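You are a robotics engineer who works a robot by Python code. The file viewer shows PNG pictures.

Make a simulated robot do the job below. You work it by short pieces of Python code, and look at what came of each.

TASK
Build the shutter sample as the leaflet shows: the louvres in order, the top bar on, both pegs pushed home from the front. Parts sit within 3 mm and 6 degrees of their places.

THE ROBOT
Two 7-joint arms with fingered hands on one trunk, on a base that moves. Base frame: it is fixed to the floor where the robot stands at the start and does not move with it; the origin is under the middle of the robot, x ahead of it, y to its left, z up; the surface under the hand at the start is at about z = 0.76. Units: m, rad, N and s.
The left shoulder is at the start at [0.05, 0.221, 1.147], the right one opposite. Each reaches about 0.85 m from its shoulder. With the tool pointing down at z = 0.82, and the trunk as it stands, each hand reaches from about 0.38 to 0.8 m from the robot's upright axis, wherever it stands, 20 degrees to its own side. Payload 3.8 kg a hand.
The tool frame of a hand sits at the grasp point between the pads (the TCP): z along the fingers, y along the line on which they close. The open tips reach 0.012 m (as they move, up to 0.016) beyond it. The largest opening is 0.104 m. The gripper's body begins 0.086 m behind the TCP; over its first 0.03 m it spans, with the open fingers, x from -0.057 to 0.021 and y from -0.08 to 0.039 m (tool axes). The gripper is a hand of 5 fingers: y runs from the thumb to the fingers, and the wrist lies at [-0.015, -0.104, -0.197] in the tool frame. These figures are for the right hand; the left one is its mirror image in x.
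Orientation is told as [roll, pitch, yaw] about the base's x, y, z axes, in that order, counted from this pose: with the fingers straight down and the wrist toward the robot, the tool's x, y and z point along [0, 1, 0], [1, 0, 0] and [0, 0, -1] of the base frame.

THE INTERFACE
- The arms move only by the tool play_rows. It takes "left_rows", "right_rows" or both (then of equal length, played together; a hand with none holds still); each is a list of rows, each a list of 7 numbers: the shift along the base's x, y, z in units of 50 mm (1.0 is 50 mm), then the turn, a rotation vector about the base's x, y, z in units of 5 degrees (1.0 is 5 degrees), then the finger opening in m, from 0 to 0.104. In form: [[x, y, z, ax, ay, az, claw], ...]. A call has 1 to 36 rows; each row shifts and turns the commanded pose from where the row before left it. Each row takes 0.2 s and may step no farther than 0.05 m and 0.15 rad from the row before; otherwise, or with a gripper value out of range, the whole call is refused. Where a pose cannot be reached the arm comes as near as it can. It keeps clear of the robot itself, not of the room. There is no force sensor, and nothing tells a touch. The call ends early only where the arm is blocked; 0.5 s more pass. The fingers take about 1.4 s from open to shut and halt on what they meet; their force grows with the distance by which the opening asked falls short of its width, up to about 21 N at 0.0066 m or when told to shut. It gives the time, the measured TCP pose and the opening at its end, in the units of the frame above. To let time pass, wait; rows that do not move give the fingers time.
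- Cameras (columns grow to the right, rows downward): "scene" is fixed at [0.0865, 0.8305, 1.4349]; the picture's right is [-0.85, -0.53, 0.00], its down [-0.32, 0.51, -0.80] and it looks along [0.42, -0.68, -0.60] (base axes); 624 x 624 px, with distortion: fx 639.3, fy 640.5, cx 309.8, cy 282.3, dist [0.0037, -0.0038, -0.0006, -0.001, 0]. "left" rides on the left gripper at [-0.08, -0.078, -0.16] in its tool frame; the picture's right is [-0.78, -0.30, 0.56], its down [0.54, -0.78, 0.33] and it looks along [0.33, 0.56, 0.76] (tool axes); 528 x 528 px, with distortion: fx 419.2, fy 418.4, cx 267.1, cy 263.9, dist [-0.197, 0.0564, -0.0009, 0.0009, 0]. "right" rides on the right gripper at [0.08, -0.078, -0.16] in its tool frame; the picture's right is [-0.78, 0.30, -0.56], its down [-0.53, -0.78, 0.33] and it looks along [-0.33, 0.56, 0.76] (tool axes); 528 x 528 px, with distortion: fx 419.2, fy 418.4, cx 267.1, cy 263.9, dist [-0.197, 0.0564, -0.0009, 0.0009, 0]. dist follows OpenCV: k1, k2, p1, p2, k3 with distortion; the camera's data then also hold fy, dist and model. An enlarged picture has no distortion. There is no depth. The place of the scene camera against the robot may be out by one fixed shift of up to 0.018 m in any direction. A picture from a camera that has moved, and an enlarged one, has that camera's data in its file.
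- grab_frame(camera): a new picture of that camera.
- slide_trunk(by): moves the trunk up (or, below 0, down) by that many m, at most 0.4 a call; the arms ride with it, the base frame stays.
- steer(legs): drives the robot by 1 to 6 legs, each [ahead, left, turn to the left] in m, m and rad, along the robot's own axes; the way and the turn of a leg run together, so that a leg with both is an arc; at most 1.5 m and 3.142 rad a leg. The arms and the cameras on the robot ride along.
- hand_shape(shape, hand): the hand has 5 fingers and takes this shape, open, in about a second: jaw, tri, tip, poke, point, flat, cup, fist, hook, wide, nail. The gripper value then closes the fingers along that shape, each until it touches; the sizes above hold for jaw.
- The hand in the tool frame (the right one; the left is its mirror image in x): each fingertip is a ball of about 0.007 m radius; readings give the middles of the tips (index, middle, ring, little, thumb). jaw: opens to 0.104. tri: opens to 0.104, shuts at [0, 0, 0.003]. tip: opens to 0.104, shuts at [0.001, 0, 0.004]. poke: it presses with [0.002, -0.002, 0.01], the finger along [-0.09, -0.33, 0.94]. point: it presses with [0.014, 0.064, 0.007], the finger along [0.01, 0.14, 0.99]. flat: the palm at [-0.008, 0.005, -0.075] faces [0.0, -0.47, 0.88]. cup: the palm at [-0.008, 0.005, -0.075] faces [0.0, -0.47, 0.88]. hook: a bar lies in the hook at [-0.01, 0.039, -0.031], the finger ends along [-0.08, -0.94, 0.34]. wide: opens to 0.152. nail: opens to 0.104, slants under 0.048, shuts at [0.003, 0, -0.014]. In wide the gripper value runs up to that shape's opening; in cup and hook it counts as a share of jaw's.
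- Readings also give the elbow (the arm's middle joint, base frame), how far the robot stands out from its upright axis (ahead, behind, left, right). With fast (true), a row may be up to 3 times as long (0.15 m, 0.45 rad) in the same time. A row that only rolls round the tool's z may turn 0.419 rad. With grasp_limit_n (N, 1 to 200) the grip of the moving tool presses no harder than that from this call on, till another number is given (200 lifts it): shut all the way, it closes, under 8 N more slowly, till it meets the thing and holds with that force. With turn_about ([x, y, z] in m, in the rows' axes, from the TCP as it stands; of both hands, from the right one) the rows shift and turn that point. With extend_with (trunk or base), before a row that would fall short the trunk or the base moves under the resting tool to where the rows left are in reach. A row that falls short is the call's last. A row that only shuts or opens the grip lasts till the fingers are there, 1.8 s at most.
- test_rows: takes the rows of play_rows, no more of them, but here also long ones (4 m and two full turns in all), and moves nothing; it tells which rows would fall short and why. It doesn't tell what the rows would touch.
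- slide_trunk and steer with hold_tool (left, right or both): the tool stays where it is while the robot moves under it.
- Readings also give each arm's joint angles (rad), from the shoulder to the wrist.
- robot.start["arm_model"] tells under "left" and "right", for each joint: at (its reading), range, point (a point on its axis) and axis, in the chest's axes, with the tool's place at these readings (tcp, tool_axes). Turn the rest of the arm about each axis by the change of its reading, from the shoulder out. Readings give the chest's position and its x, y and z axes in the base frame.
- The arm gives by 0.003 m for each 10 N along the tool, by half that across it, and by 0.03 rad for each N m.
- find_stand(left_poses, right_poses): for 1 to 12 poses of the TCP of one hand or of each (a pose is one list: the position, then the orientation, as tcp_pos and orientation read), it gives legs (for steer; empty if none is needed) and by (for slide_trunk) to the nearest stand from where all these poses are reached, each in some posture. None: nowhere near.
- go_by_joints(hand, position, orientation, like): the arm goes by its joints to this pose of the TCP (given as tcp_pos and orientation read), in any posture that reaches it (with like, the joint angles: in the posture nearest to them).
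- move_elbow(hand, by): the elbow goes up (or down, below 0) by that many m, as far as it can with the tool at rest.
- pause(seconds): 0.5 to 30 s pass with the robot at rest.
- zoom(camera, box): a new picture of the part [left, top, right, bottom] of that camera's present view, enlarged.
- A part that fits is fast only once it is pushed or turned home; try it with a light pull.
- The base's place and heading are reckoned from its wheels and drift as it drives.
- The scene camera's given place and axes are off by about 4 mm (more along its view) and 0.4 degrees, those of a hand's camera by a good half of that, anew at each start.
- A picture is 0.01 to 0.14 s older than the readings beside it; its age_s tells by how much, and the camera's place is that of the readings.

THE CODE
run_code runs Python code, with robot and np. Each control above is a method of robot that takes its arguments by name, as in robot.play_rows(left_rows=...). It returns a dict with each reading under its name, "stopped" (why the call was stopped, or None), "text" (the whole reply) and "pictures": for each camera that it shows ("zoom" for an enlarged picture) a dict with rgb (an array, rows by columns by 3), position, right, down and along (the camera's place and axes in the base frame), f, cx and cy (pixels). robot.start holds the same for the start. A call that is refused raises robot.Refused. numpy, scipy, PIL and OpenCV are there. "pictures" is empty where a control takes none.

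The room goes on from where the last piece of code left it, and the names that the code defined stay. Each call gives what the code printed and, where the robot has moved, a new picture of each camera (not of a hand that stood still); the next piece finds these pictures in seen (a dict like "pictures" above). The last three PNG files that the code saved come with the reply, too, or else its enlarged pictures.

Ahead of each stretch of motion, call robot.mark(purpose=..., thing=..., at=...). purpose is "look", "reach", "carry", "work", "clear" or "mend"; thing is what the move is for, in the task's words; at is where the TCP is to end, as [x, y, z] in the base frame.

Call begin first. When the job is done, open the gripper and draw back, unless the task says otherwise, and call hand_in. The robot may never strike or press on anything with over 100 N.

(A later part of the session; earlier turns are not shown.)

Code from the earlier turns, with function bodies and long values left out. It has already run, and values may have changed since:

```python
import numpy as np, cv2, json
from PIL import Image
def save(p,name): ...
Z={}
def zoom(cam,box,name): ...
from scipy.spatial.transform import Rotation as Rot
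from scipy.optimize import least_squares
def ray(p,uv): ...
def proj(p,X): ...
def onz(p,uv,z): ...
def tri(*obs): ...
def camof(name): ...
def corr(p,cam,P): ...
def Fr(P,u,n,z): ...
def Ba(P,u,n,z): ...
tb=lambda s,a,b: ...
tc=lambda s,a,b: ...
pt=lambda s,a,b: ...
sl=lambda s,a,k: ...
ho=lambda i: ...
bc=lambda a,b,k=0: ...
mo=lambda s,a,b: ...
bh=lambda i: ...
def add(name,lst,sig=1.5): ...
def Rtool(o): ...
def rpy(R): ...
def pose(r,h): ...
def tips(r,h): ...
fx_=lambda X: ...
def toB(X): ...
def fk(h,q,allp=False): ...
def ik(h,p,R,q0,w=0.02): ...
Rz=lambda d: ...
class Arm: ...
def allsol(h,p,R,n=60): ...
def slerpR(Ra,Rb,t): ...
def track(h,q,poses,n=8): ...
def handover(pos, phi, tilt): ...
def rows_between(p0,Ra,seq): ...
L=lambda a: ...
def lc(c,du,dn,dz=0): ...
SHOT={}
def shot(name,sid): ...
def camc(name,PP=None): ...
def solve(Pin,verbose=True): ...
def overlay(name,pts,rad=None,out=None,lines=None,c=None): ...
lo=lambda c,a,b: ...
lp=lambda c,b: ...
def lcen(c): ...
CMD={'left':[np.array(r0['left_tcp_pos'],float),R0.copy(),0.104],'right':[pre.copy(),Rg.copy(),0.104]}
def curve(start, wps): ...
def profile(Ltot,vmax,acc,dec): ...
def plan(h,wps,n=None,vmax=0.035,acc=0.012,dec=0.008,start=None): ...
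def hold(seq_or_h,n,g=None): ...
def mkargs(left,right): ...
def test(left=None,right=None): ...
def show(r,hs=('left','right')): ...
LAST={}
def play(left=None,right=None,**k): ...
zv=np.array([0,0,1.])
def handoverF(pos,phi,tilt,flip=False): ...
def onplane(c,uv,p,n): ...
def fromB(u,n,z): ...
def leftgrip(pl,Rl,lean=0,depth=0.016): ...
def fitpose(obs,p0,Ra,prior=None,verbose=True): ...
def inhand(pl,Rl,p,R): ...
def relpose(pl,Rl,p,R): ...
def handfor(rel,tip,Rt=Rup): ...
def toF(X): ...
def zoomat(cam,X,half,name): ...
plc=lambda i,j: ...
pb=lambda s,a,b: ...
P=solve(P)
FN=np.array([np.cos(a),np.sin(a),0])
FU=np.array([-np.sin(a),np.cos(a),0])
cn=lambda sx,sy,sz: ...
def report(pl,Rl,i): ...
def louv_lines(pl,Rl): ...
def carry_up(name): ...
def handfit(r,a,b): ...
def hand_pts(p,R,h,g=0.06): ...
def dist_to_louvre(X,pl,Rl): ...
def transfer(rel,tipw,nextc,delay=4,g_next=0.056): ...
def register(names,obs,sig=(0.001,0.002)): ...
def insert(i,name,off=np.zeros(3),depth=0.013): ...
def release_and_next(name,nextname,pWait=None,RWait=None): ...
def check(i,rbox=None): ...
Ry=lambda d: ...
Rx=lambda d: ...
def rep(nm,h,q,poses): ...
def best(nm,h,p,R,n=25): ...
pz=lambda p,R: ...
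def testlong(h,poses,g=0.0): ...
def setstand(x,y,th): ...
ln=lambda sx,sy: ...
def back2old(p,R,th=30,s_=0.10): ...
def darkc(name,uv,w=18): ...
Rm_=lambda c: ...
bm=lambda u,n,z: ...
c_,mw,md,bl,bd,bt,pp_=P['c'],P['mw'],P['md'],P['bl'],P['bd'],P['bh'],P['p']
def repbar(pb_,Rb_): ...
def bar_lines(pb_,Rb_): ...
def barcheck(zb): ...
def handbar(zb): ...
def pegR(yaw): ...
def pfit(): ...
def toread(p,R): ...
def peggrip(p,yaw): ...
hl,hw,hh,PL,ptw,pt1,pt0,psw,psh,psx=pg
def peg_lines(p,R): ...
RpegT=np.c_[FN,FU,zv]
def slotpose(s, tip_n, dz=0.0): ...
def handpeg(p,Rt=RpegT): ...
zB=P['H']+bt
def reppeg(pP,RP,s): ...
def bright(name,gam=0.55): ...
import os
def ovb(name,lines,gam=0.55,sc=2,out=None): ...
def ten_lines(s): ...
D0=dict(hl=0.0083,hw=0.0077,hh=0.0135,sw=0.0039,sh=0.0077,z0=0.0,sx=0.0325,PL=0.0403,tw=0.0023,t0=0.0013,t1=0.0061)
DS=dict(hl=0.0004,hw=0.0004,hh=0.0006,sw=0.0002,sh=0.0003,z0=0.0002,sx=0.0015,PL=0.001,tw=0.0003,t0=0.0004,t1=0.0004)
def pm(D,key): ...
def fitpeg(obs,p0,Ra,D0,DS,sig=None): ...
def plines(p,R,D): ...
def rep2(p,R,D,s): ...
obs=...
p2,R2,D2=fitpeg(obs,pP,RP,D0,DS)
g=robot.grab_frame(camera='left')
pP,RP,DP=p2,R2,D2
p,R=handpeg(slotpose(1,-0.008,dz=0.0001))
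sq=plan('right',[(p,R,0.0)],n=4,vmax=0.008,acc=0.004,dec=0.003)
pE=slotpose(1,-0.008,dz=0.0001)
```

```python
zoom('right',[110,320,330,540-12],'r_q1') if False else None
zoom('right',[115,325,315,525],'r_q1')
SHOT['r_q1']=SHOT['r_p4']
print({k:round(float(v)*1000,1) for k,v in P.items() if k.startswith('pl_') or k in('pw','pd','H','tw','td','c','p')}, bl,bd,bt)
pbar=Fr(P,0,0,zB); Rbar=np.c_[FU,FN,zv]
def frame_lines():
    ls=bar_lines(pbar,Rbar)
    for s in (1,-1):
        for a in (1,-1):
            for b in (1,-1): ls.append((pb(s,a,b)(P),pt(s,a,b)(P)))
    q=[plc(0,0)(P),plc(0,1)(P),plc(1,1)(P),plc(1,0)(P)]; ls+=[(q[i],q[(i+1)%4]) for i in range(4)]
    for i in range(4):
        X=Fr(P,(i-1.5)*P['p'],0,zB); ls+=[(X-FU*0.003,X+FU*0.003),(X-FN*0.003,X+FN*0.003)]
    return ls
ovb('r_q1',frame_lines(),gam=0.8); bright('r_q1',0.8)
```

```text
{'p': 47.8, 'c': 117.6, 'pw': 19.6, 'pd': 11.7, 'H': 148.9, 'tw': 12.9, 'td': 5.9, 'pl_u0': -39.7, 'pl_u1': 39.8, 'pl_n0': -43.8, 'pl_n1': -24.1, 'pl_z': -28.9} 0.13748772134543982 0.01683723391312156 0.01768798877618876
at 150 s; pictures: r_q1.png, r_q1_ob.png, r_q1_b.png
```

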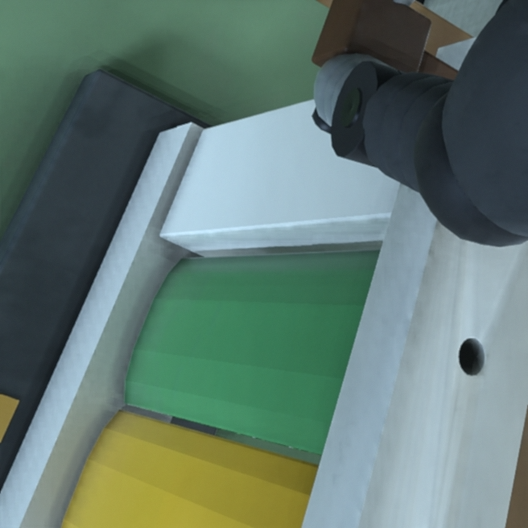

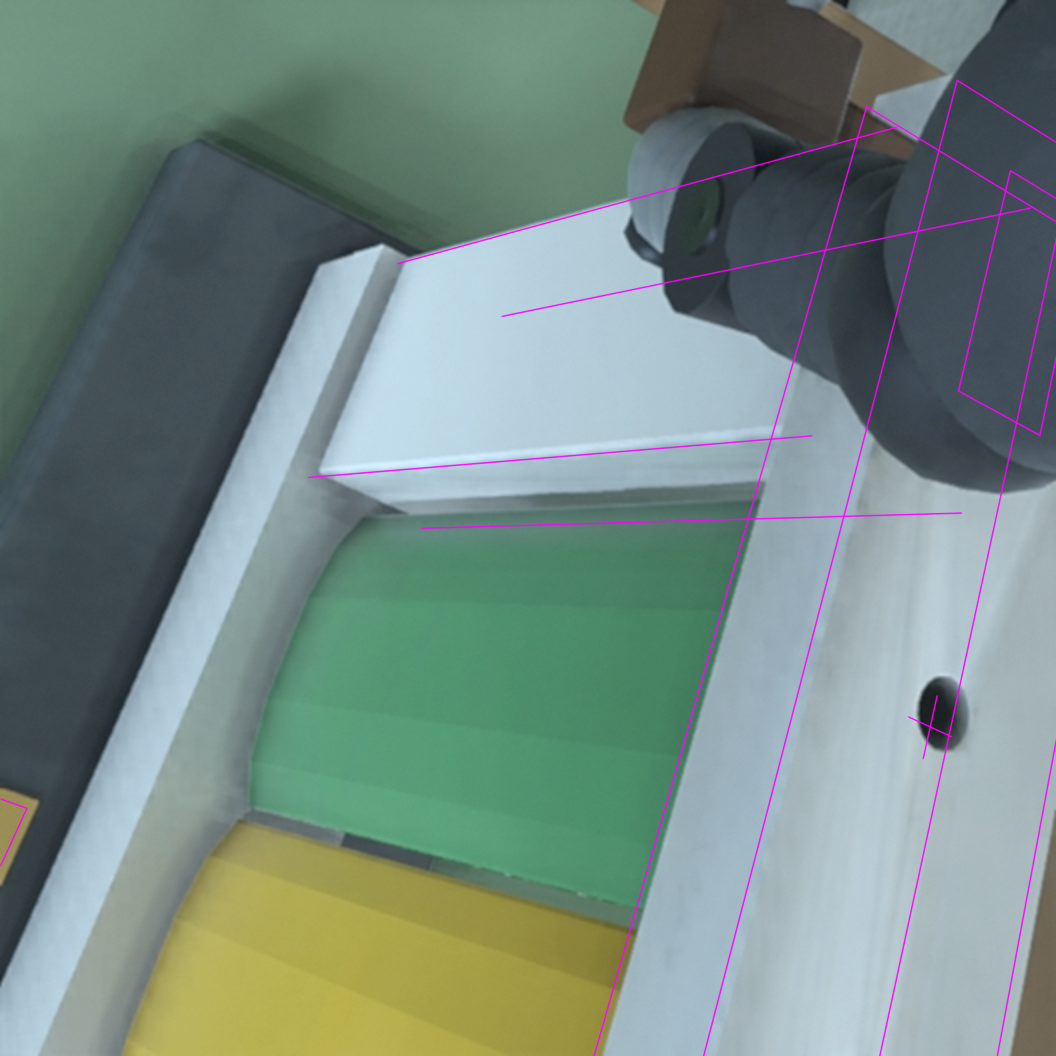

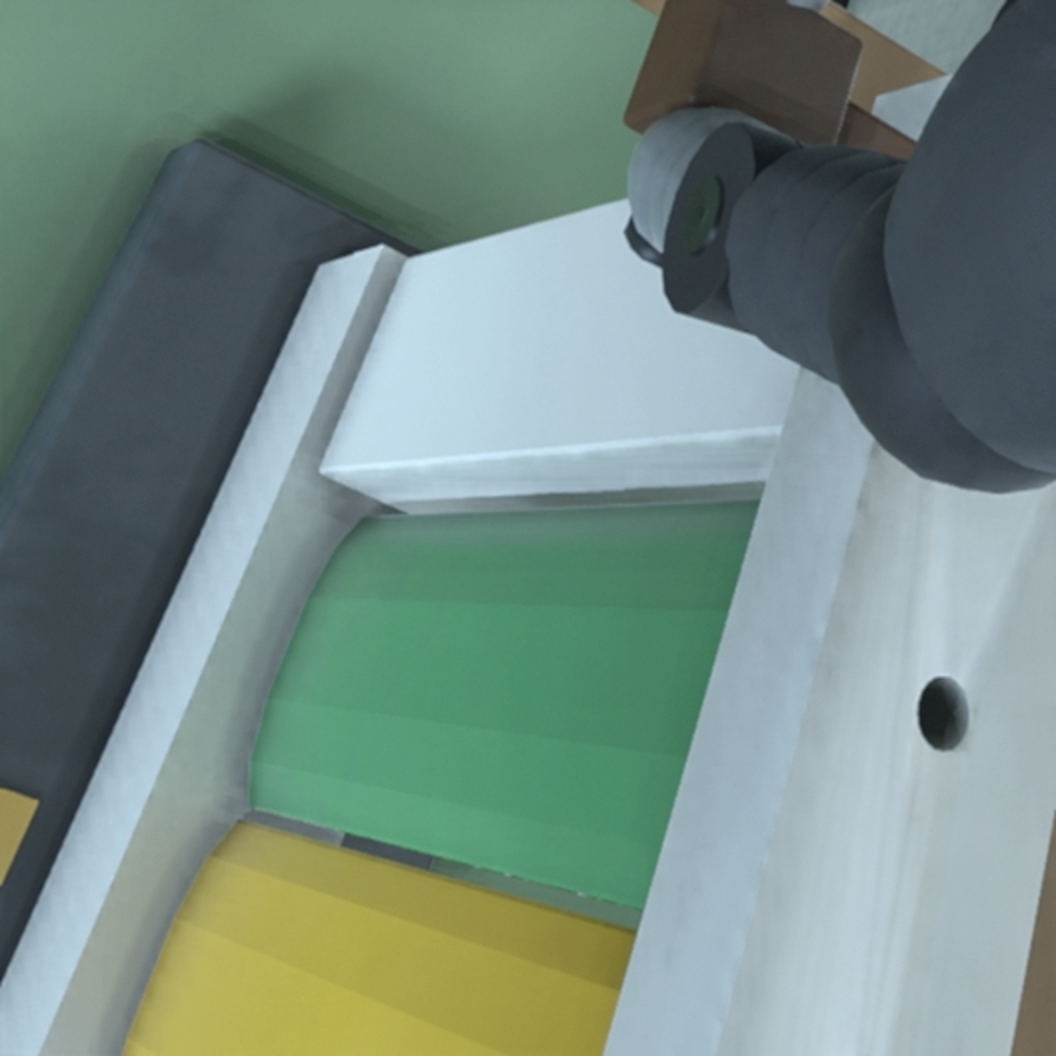

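```python
h2=lambda u,v:((u+0.5)/2-0.5,(v+0.5)/2-0.5)
register(['r_q1','r_p5'],[('r_q1',pb(1,1,-1),h2(408,257)),('r_q1',pb(1,-1,-1),h2(319,472)),('r_q1',plc(1,1),h2(39,799)),('r_q1',Fr(P,1.5*P['p'],0,zB),h2(943,713)),('r_q1',Fr(P,bl,-bd,zB-bt),h2(877,96))],sig=(0.002,0.006))
obs=[('r_p5',('hb',1,1),(508,190)),('r_p5',('hf',1,1),(830,387)),('r_p5',('hb',1,0),(331,267)),('r_p5',('hb',-1,0),(211,598)),('r_p5',('hb',-1,1),(395,542)),
 ('r_p5',[('hf',1,1),('hf',-1,1)],(759,648)),
 ('r_p5',[('s0',1,1),('s1',1,1)],(792,539)),('r_p5',[('s0',1,1),('s1',1,1)],(960,644)),
 ('s_p5',('t',1,1),(173,530)),('s_p5',('t',1,0),(177,612)),('s_p5',('t',-1,1),(208,464)),('s_p5',('s1',1,1),(371,576)),('s_p5',('s1',1,0),(375,705)),('s_p5',('s1',-1,1),(432,458)),
 ('s_p5',[('s0',1,1),('s1',1,1)],(815,682)),('s_p5',[('s0',1,0),('s1',1,0)],(780,802)),('s_p5',('hb',1,0),(1214,963))]
DS2={k:v*0.2 for k,v in DS.items()}
p3,R3,D3=fitpeg(obs,pE,RpegT,DP,DS2); rep2(p3,R3,D3,1)
```

```text
register [-1.9 -0.7 -1.2  1.3 -3.3 -4.5] res [-0.1 -0.   0.  -0.9  0.2  0.8 -0.1  0.2 -0.1 -0.2]
res [ 0.6  0.  -0.2  0.5 -0.4  0.1 -0.4  0.2 -0.8 -1.5 -1.2 -0.4  0.3 -0.6  0.5 -0.5  0.  -0.2 -0.  -0.4  0.4  0.1  0.4 -0.  -0.1 -1.4 -1.2 -0.7 -0.1  0.2  0.5
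  0.5  0.4 -0.3 -0.4 -0.2 -1.7 -0.4  0.   0.2]
{'hl': np.float64(8.4), 'hw': np.float64(7.7), 'hh': np.float64(13.53), 'sw': np.float64(3.93), 'sh': np.float64(7.73), 'z0': np.float64(0.0), 'sx': np.float64(30.99), 'PL': np.float64(40.86), 'tw': np.float64(2.24), 't0': np.float64(1.22), 't1': np.float64(6.04)}
sd [0.08 0.09 0.09 0.52 0.24 0.21]
tip [117.   -8.2 171.9] taper start [117.  -18.1 172.1] head front [117.1 -40.7 172.2] slot [117.6  -5.9 171.4] rot (u,n,z) [ 0.2 -0.4 -0.1]
at 150 s; pictures: none, as the robot has not moved
```

```python
DP=D3; PL=DP['PL']; hl=DP['hl']
p0,Rr,_=CMD['right']
pa=p0+FU*0.0006-zv*0.0007+FN*0.004; pb_=pa+FN*0.026
robot.mark(purpose='work',thing='peg',at=L(pb_))
sq=plan('right',[(pa,Rr,0.0),(pb_,Rr,0.0)],vmax=0.004,acc=0.002,dec=0.002)
print(len(sq))
r=play(right=sq,grasp_limit_n=12)
pE=slotpose(1,-0.0082+0.030)
zoomat('scene',Fr(P,c_,0.0,0.172),36,'s_p6'); zoomat('right',pE+FN*0.002+zv*0.006,44,'r_p6')
ovb('s_p6',plines(pE,RpegT,DP)+ten_lines(1)+bar_lines(pbar,Rbar)); bright('s_p6'); bright('r_p6')
```

```text
10
t 151.9 stopped None
right [0.3799 0.4311 0.9893] err mm [ 0.6 -0.1  1. ] deg [-0.27  0.15  0.02] open 0.0109 q [1.395, 0.272, -1.045, 1.51, 1.321, -1.316, -0.209]
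at 152 s; pictures: scene, right, s_p6_ob.png, s_p6_b.png, r_p6_b.png
```

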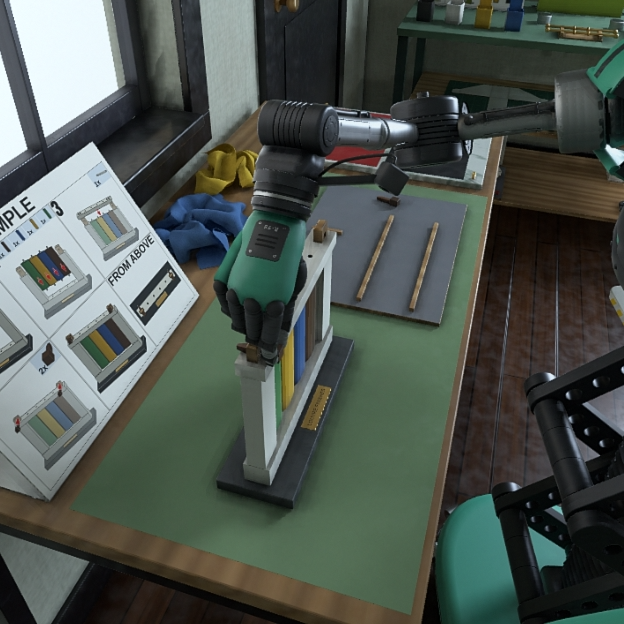

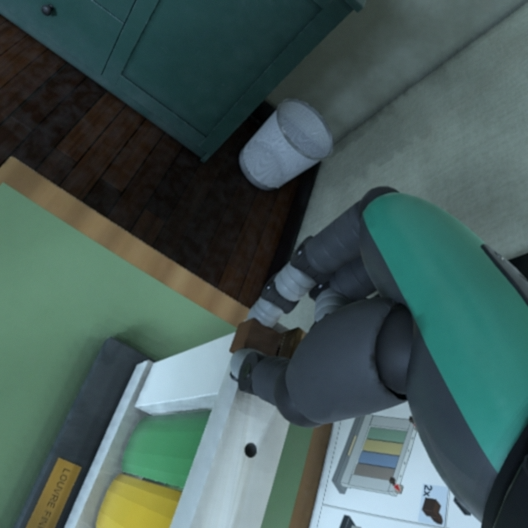

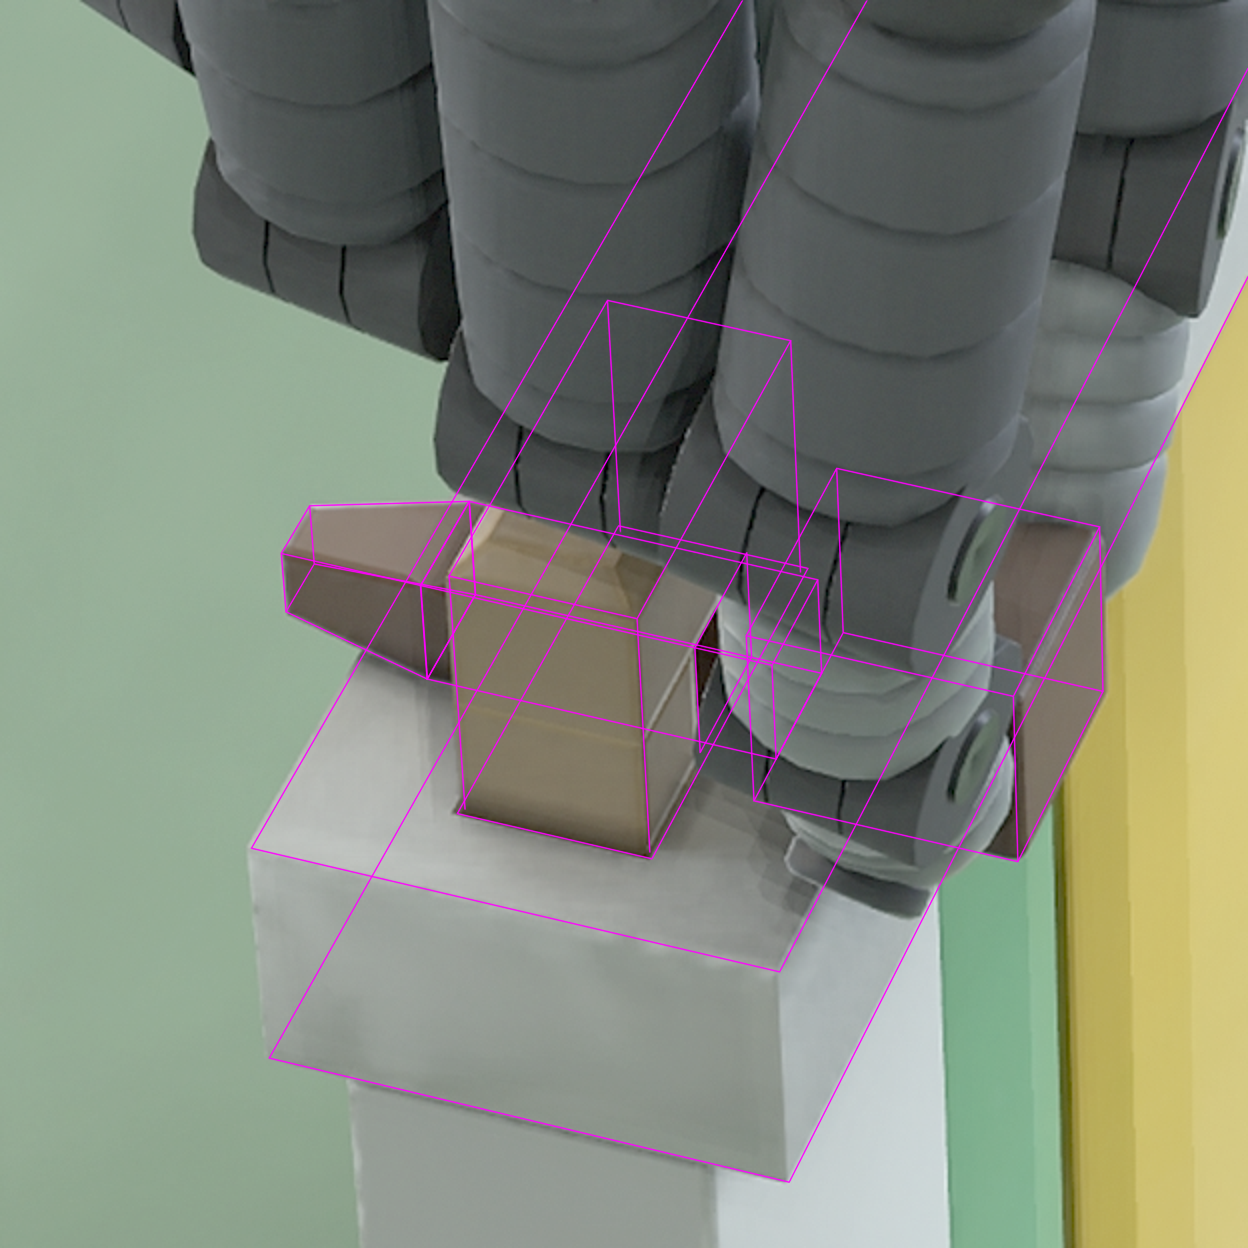

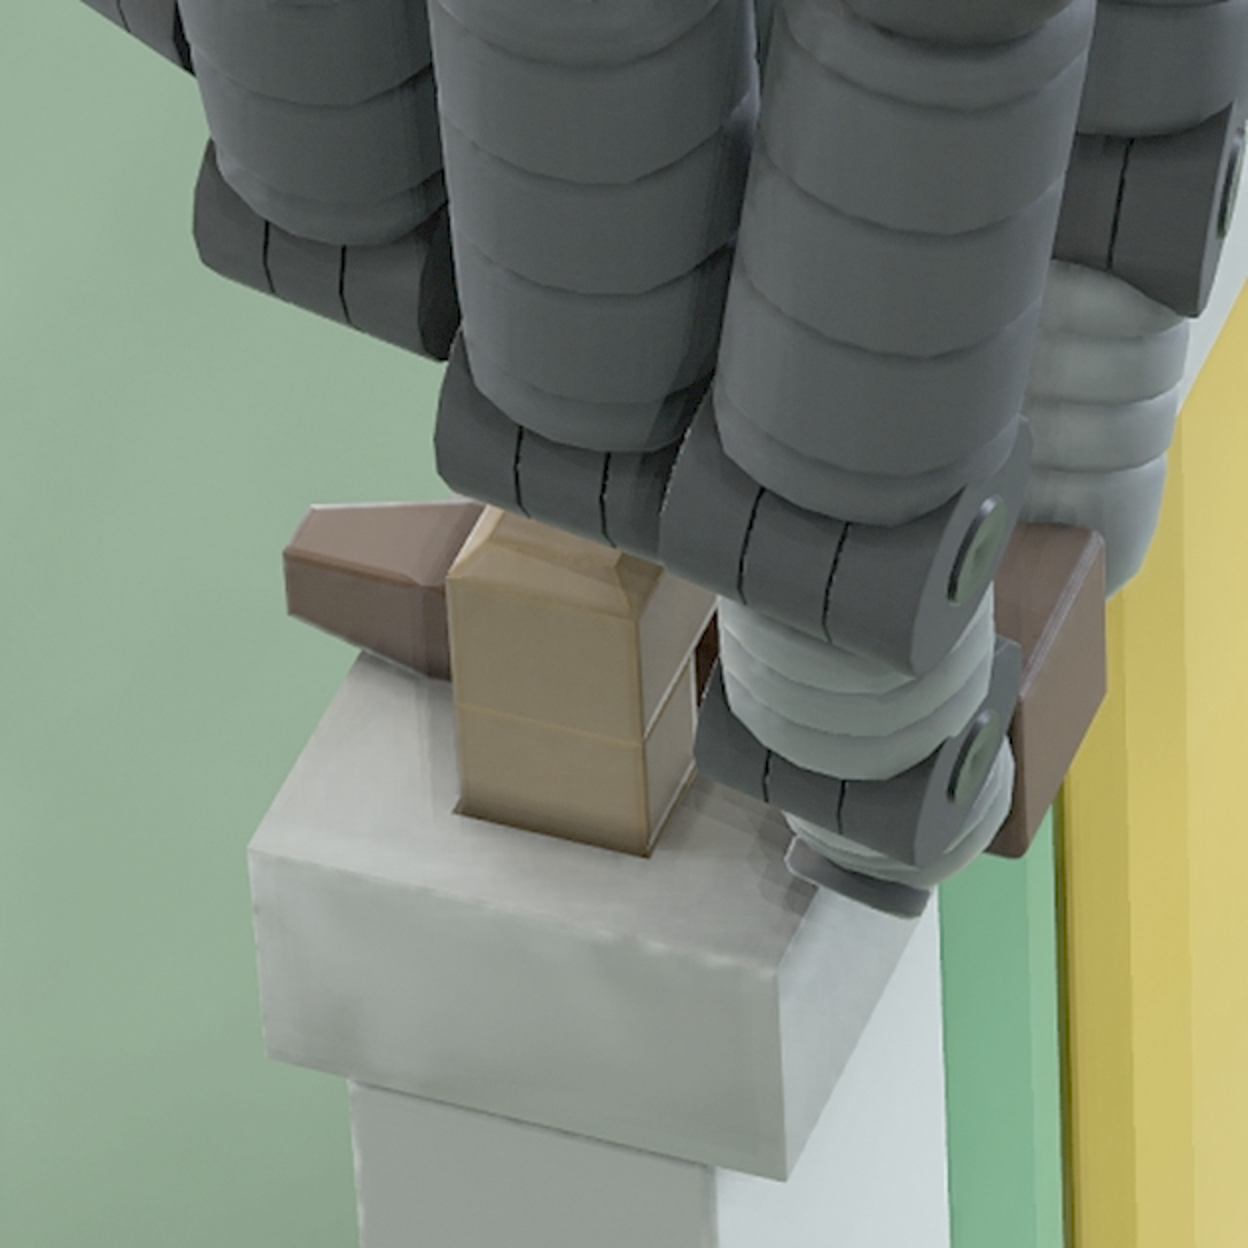

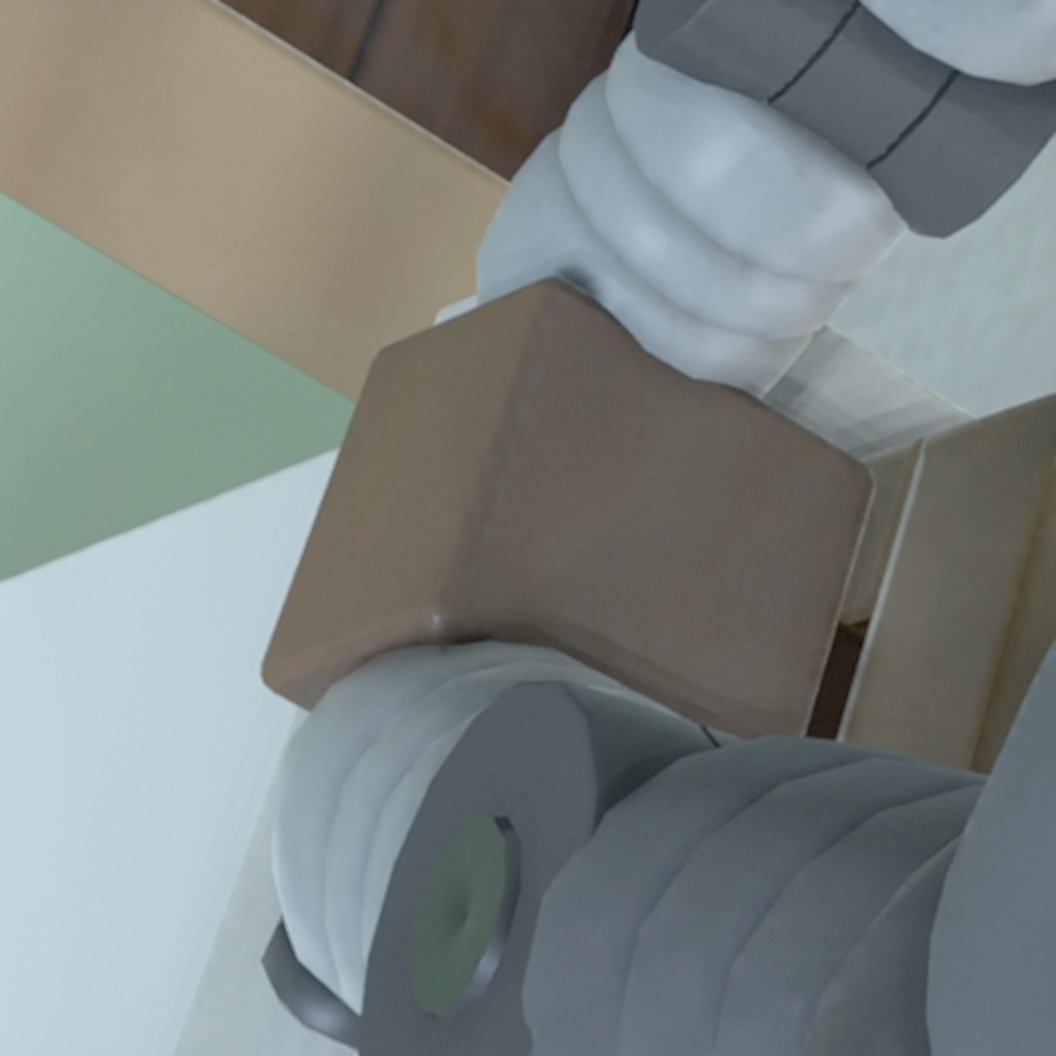

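```python
p0,Rr,_=CMD['right']
pb_=p0+FN*0.0060
robot.mark(purpose='work',thing='peg',at=L(pb_))
sq=plan('right',[(pb_,Rr,0.0)],vmax=0.0016,acc=0.0016,dec=0.001)
print(len(sq))
r=play(right=sq,grasp_limit_n=12)
pH=slotpose(1,-P['td']+PL-hl)
zoomat('scene',Fr(P,c_,0.0,0.172),36,'s_p7'); zoomat('right',pH+FN*0.002+zv*0.006,44,'r_p7')
ovb('s_p7',plines(pH,RpegT,DP)+ten_lines(1)+bar_lines(pbar,Rbar)); bright('r_p7')
```

```text
5
t 153.0 stopped None
right [0.3843 0.4327 0.9905] err mm [-0.8 -0.   2.2] deg [-0.27  0.15  0.02] open 0.0109 q [1.398, 0.267, -1.044, 1.489, 1.326, -1.316, -0.225]
at 153 s; pictures: scene, right, r_p7.png, s_p7_ob.png, r_p7_b.png
```

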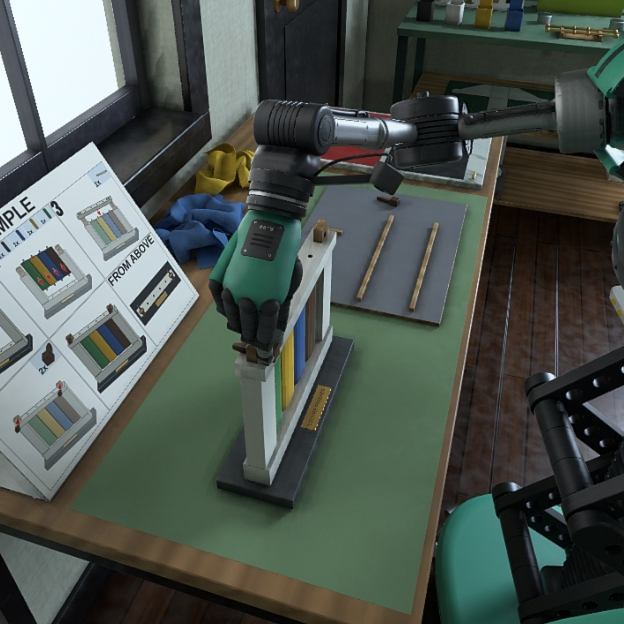

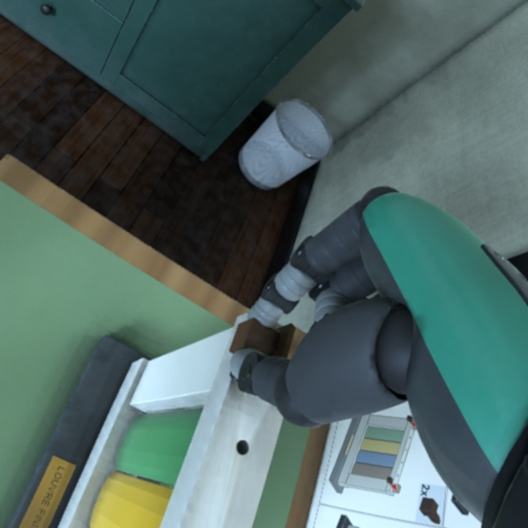

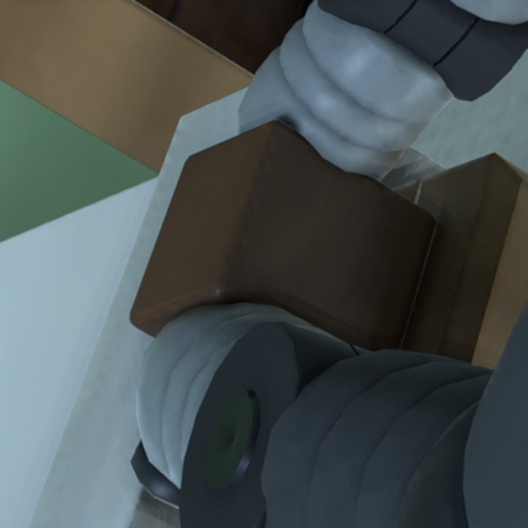

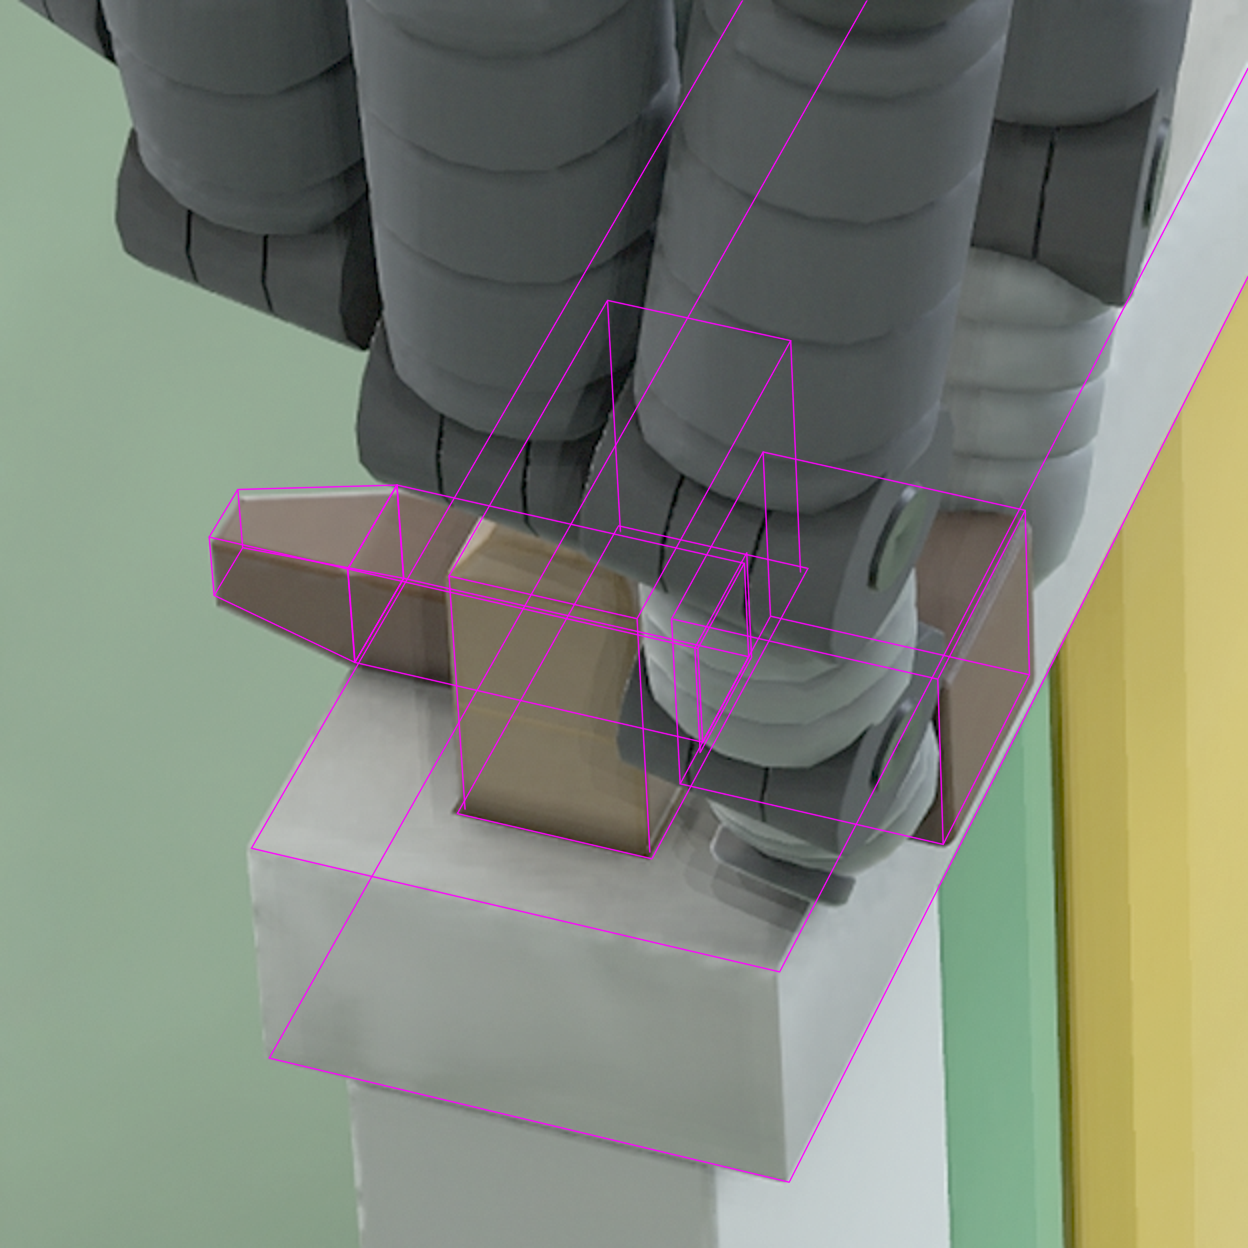

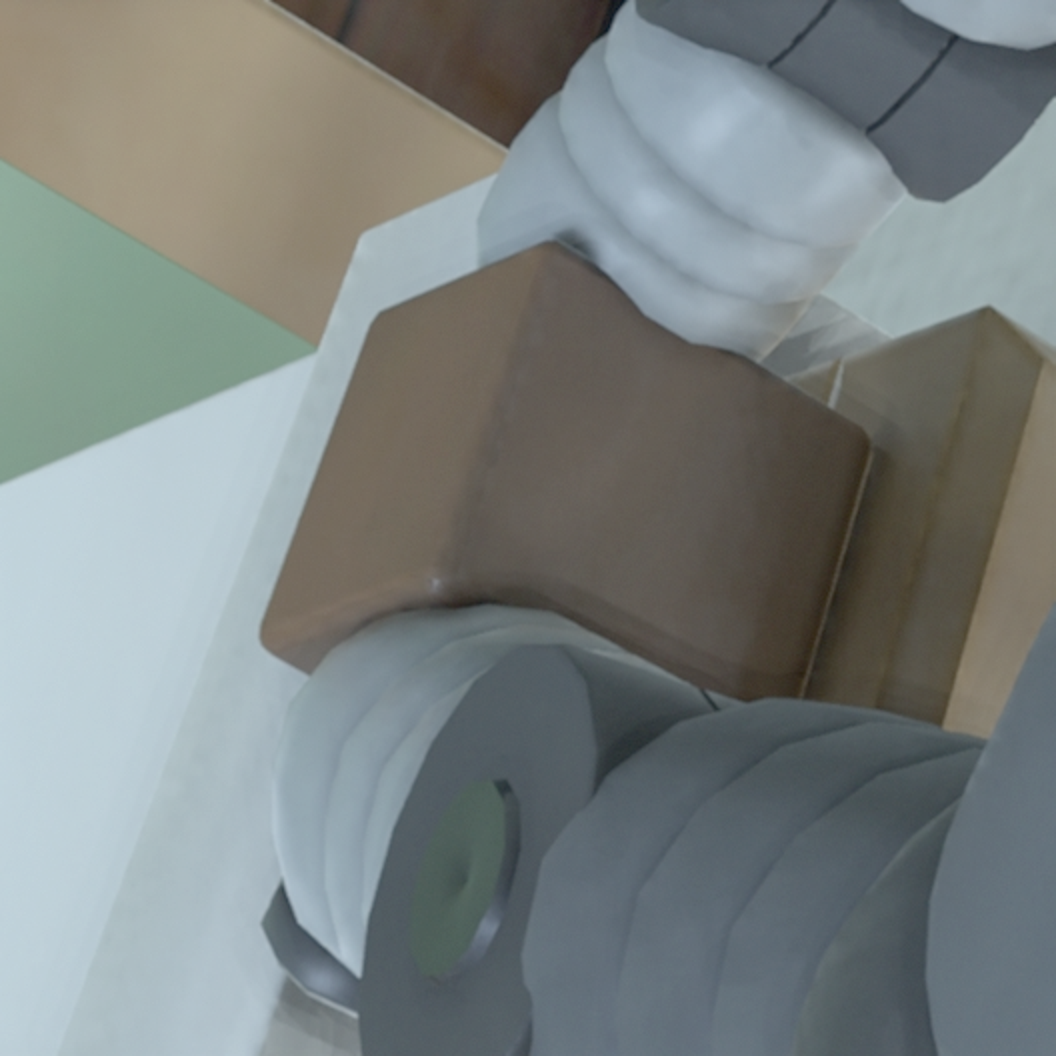

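```python
p0,Rr,_=CMD['right']
pb_=p0-FN*0.0021
robot.mark(purpose='work',thing='peg',at=L(pb_))
r=play(right=[(p0-FN*0.001,Rr,0.0),(pb_,Rr,0.0)],grasp_limit_n=12)
zoomat('scene',Fr(P,c_,0.0,0.172),36,'s_p8'); zoomat('right',pH+FN*0.002+zv*0.006,44,'r_p8')
ovb('s_p8',plines(pH,RpegT,DP)+ten_lines(1)+bar_lines(pbar,Rbar)); bright('r_p8')
```

```text
t 153.7 stopped None
right [0.3826 0.4318 0.9901] err mm [-0.5 -0.4  1.8] deg [-0.32  0.14  0.02] open 0.0109 q [1.4, 0.267, -1.042, 1.492, 1.325, -1.318, -0.222]
at 154 s; pictures: scene, r_p8.png, s_p8_ob.png, r_p8_b.png
```

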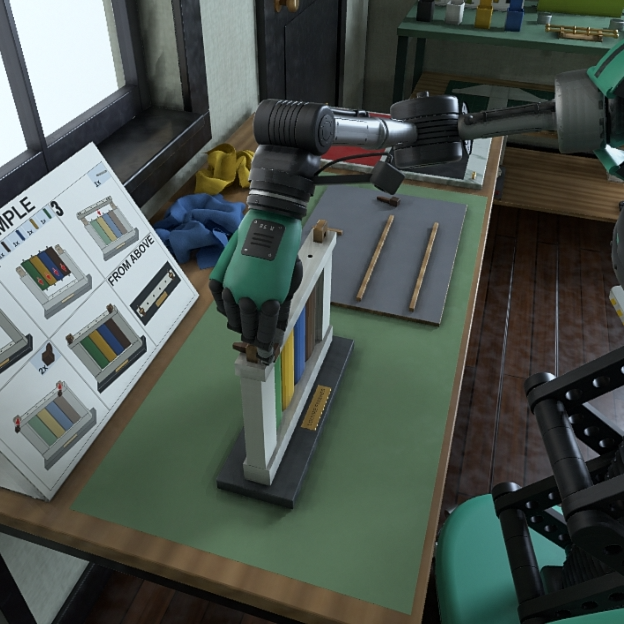

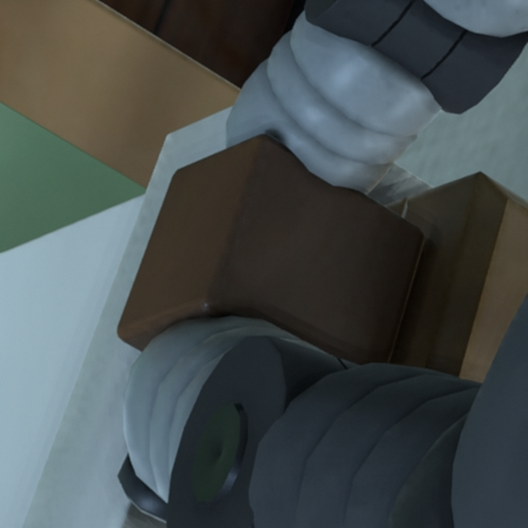

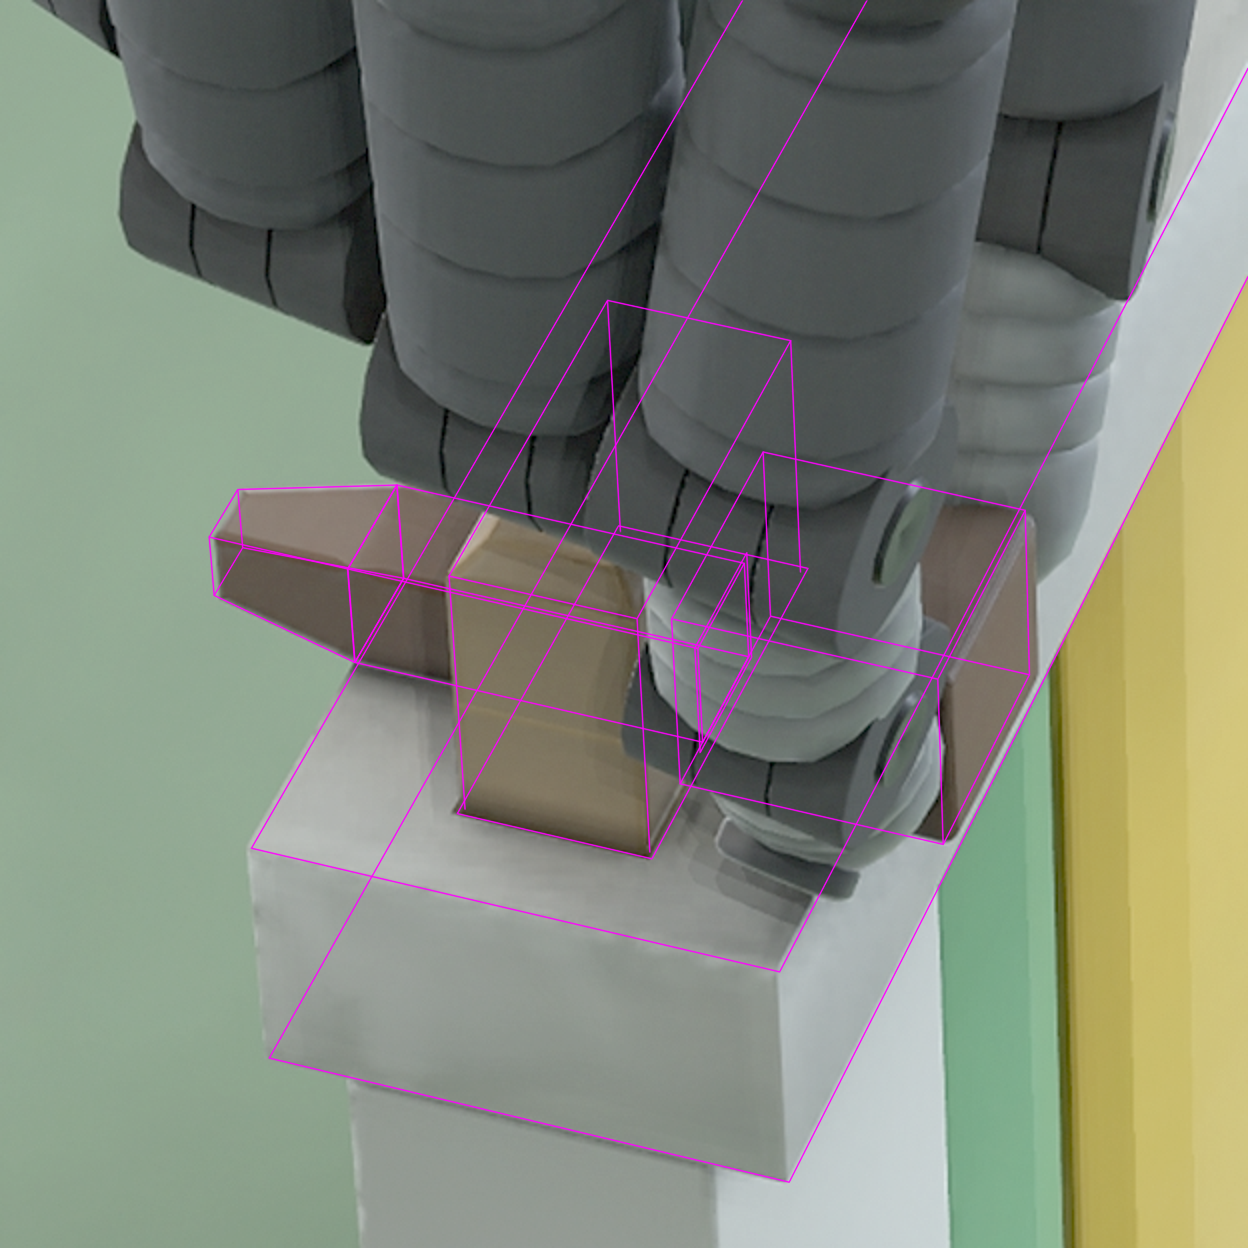

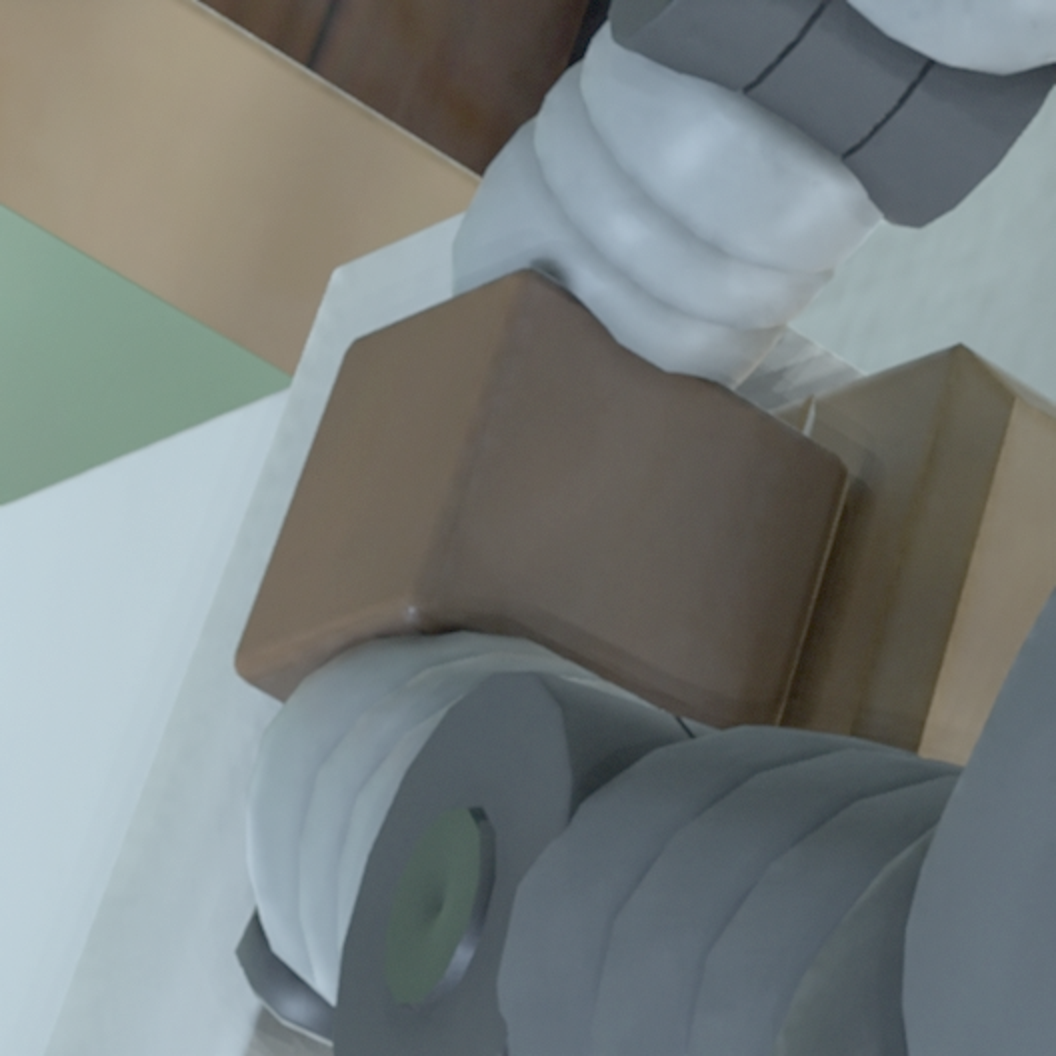

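```python
p0,Rr,_=CMD['right']
pb_=p0+FN*0.0027
robot.mark(purpose='work',thing='peg',at=L(pb_))
r=play(right=[(p0+FN*0.0015,Rr,0.0),(pb_,Rr,0.0),(pb_,Rr,0.0)],grasp_limit_n=12)
pr=pb_-FN*0.0014
robot.mark(purpose='clear',thing='peg',at=L(pr))
r=play(right=[(pr,Rr,0.012),(pr,Rr,0.026)])
zoomat('scene',Fr(P,c_,0.0,0.172),36,'s_p9'); zoomat('right',pH+FN*0.002+zv*0.006,44,'r_p9')
ovb('s_p9',plines(pH,RpegT,DP)+ten_lines(1)+bar_lines(pbar,Rbar)); bright('r_p9')
```

```text
t 154.4 stopped None
right [0.3835 0.432  0.9894] err mm [-2.2 -0.9  1.1] deg [-0.37  0.07  0.07] open 0.0109 q [1.398, 0.265, -1.042, 1.484, 1.328, -1.318, -0.229]
t 156.1 stopped None
right [0.3838 0.4321 0.989 ] err mm [-0.5 -0.4  0.7] deg [-0.28 -0.03  0.02] open 0.0247 q [1.398, 0.265, -1.042, 1.487, 1.325, -1.316, -0.227]
at 156 s; pictures: scene, right, r_p9.png, s_p9_ob.png, r_p9_b.png
```

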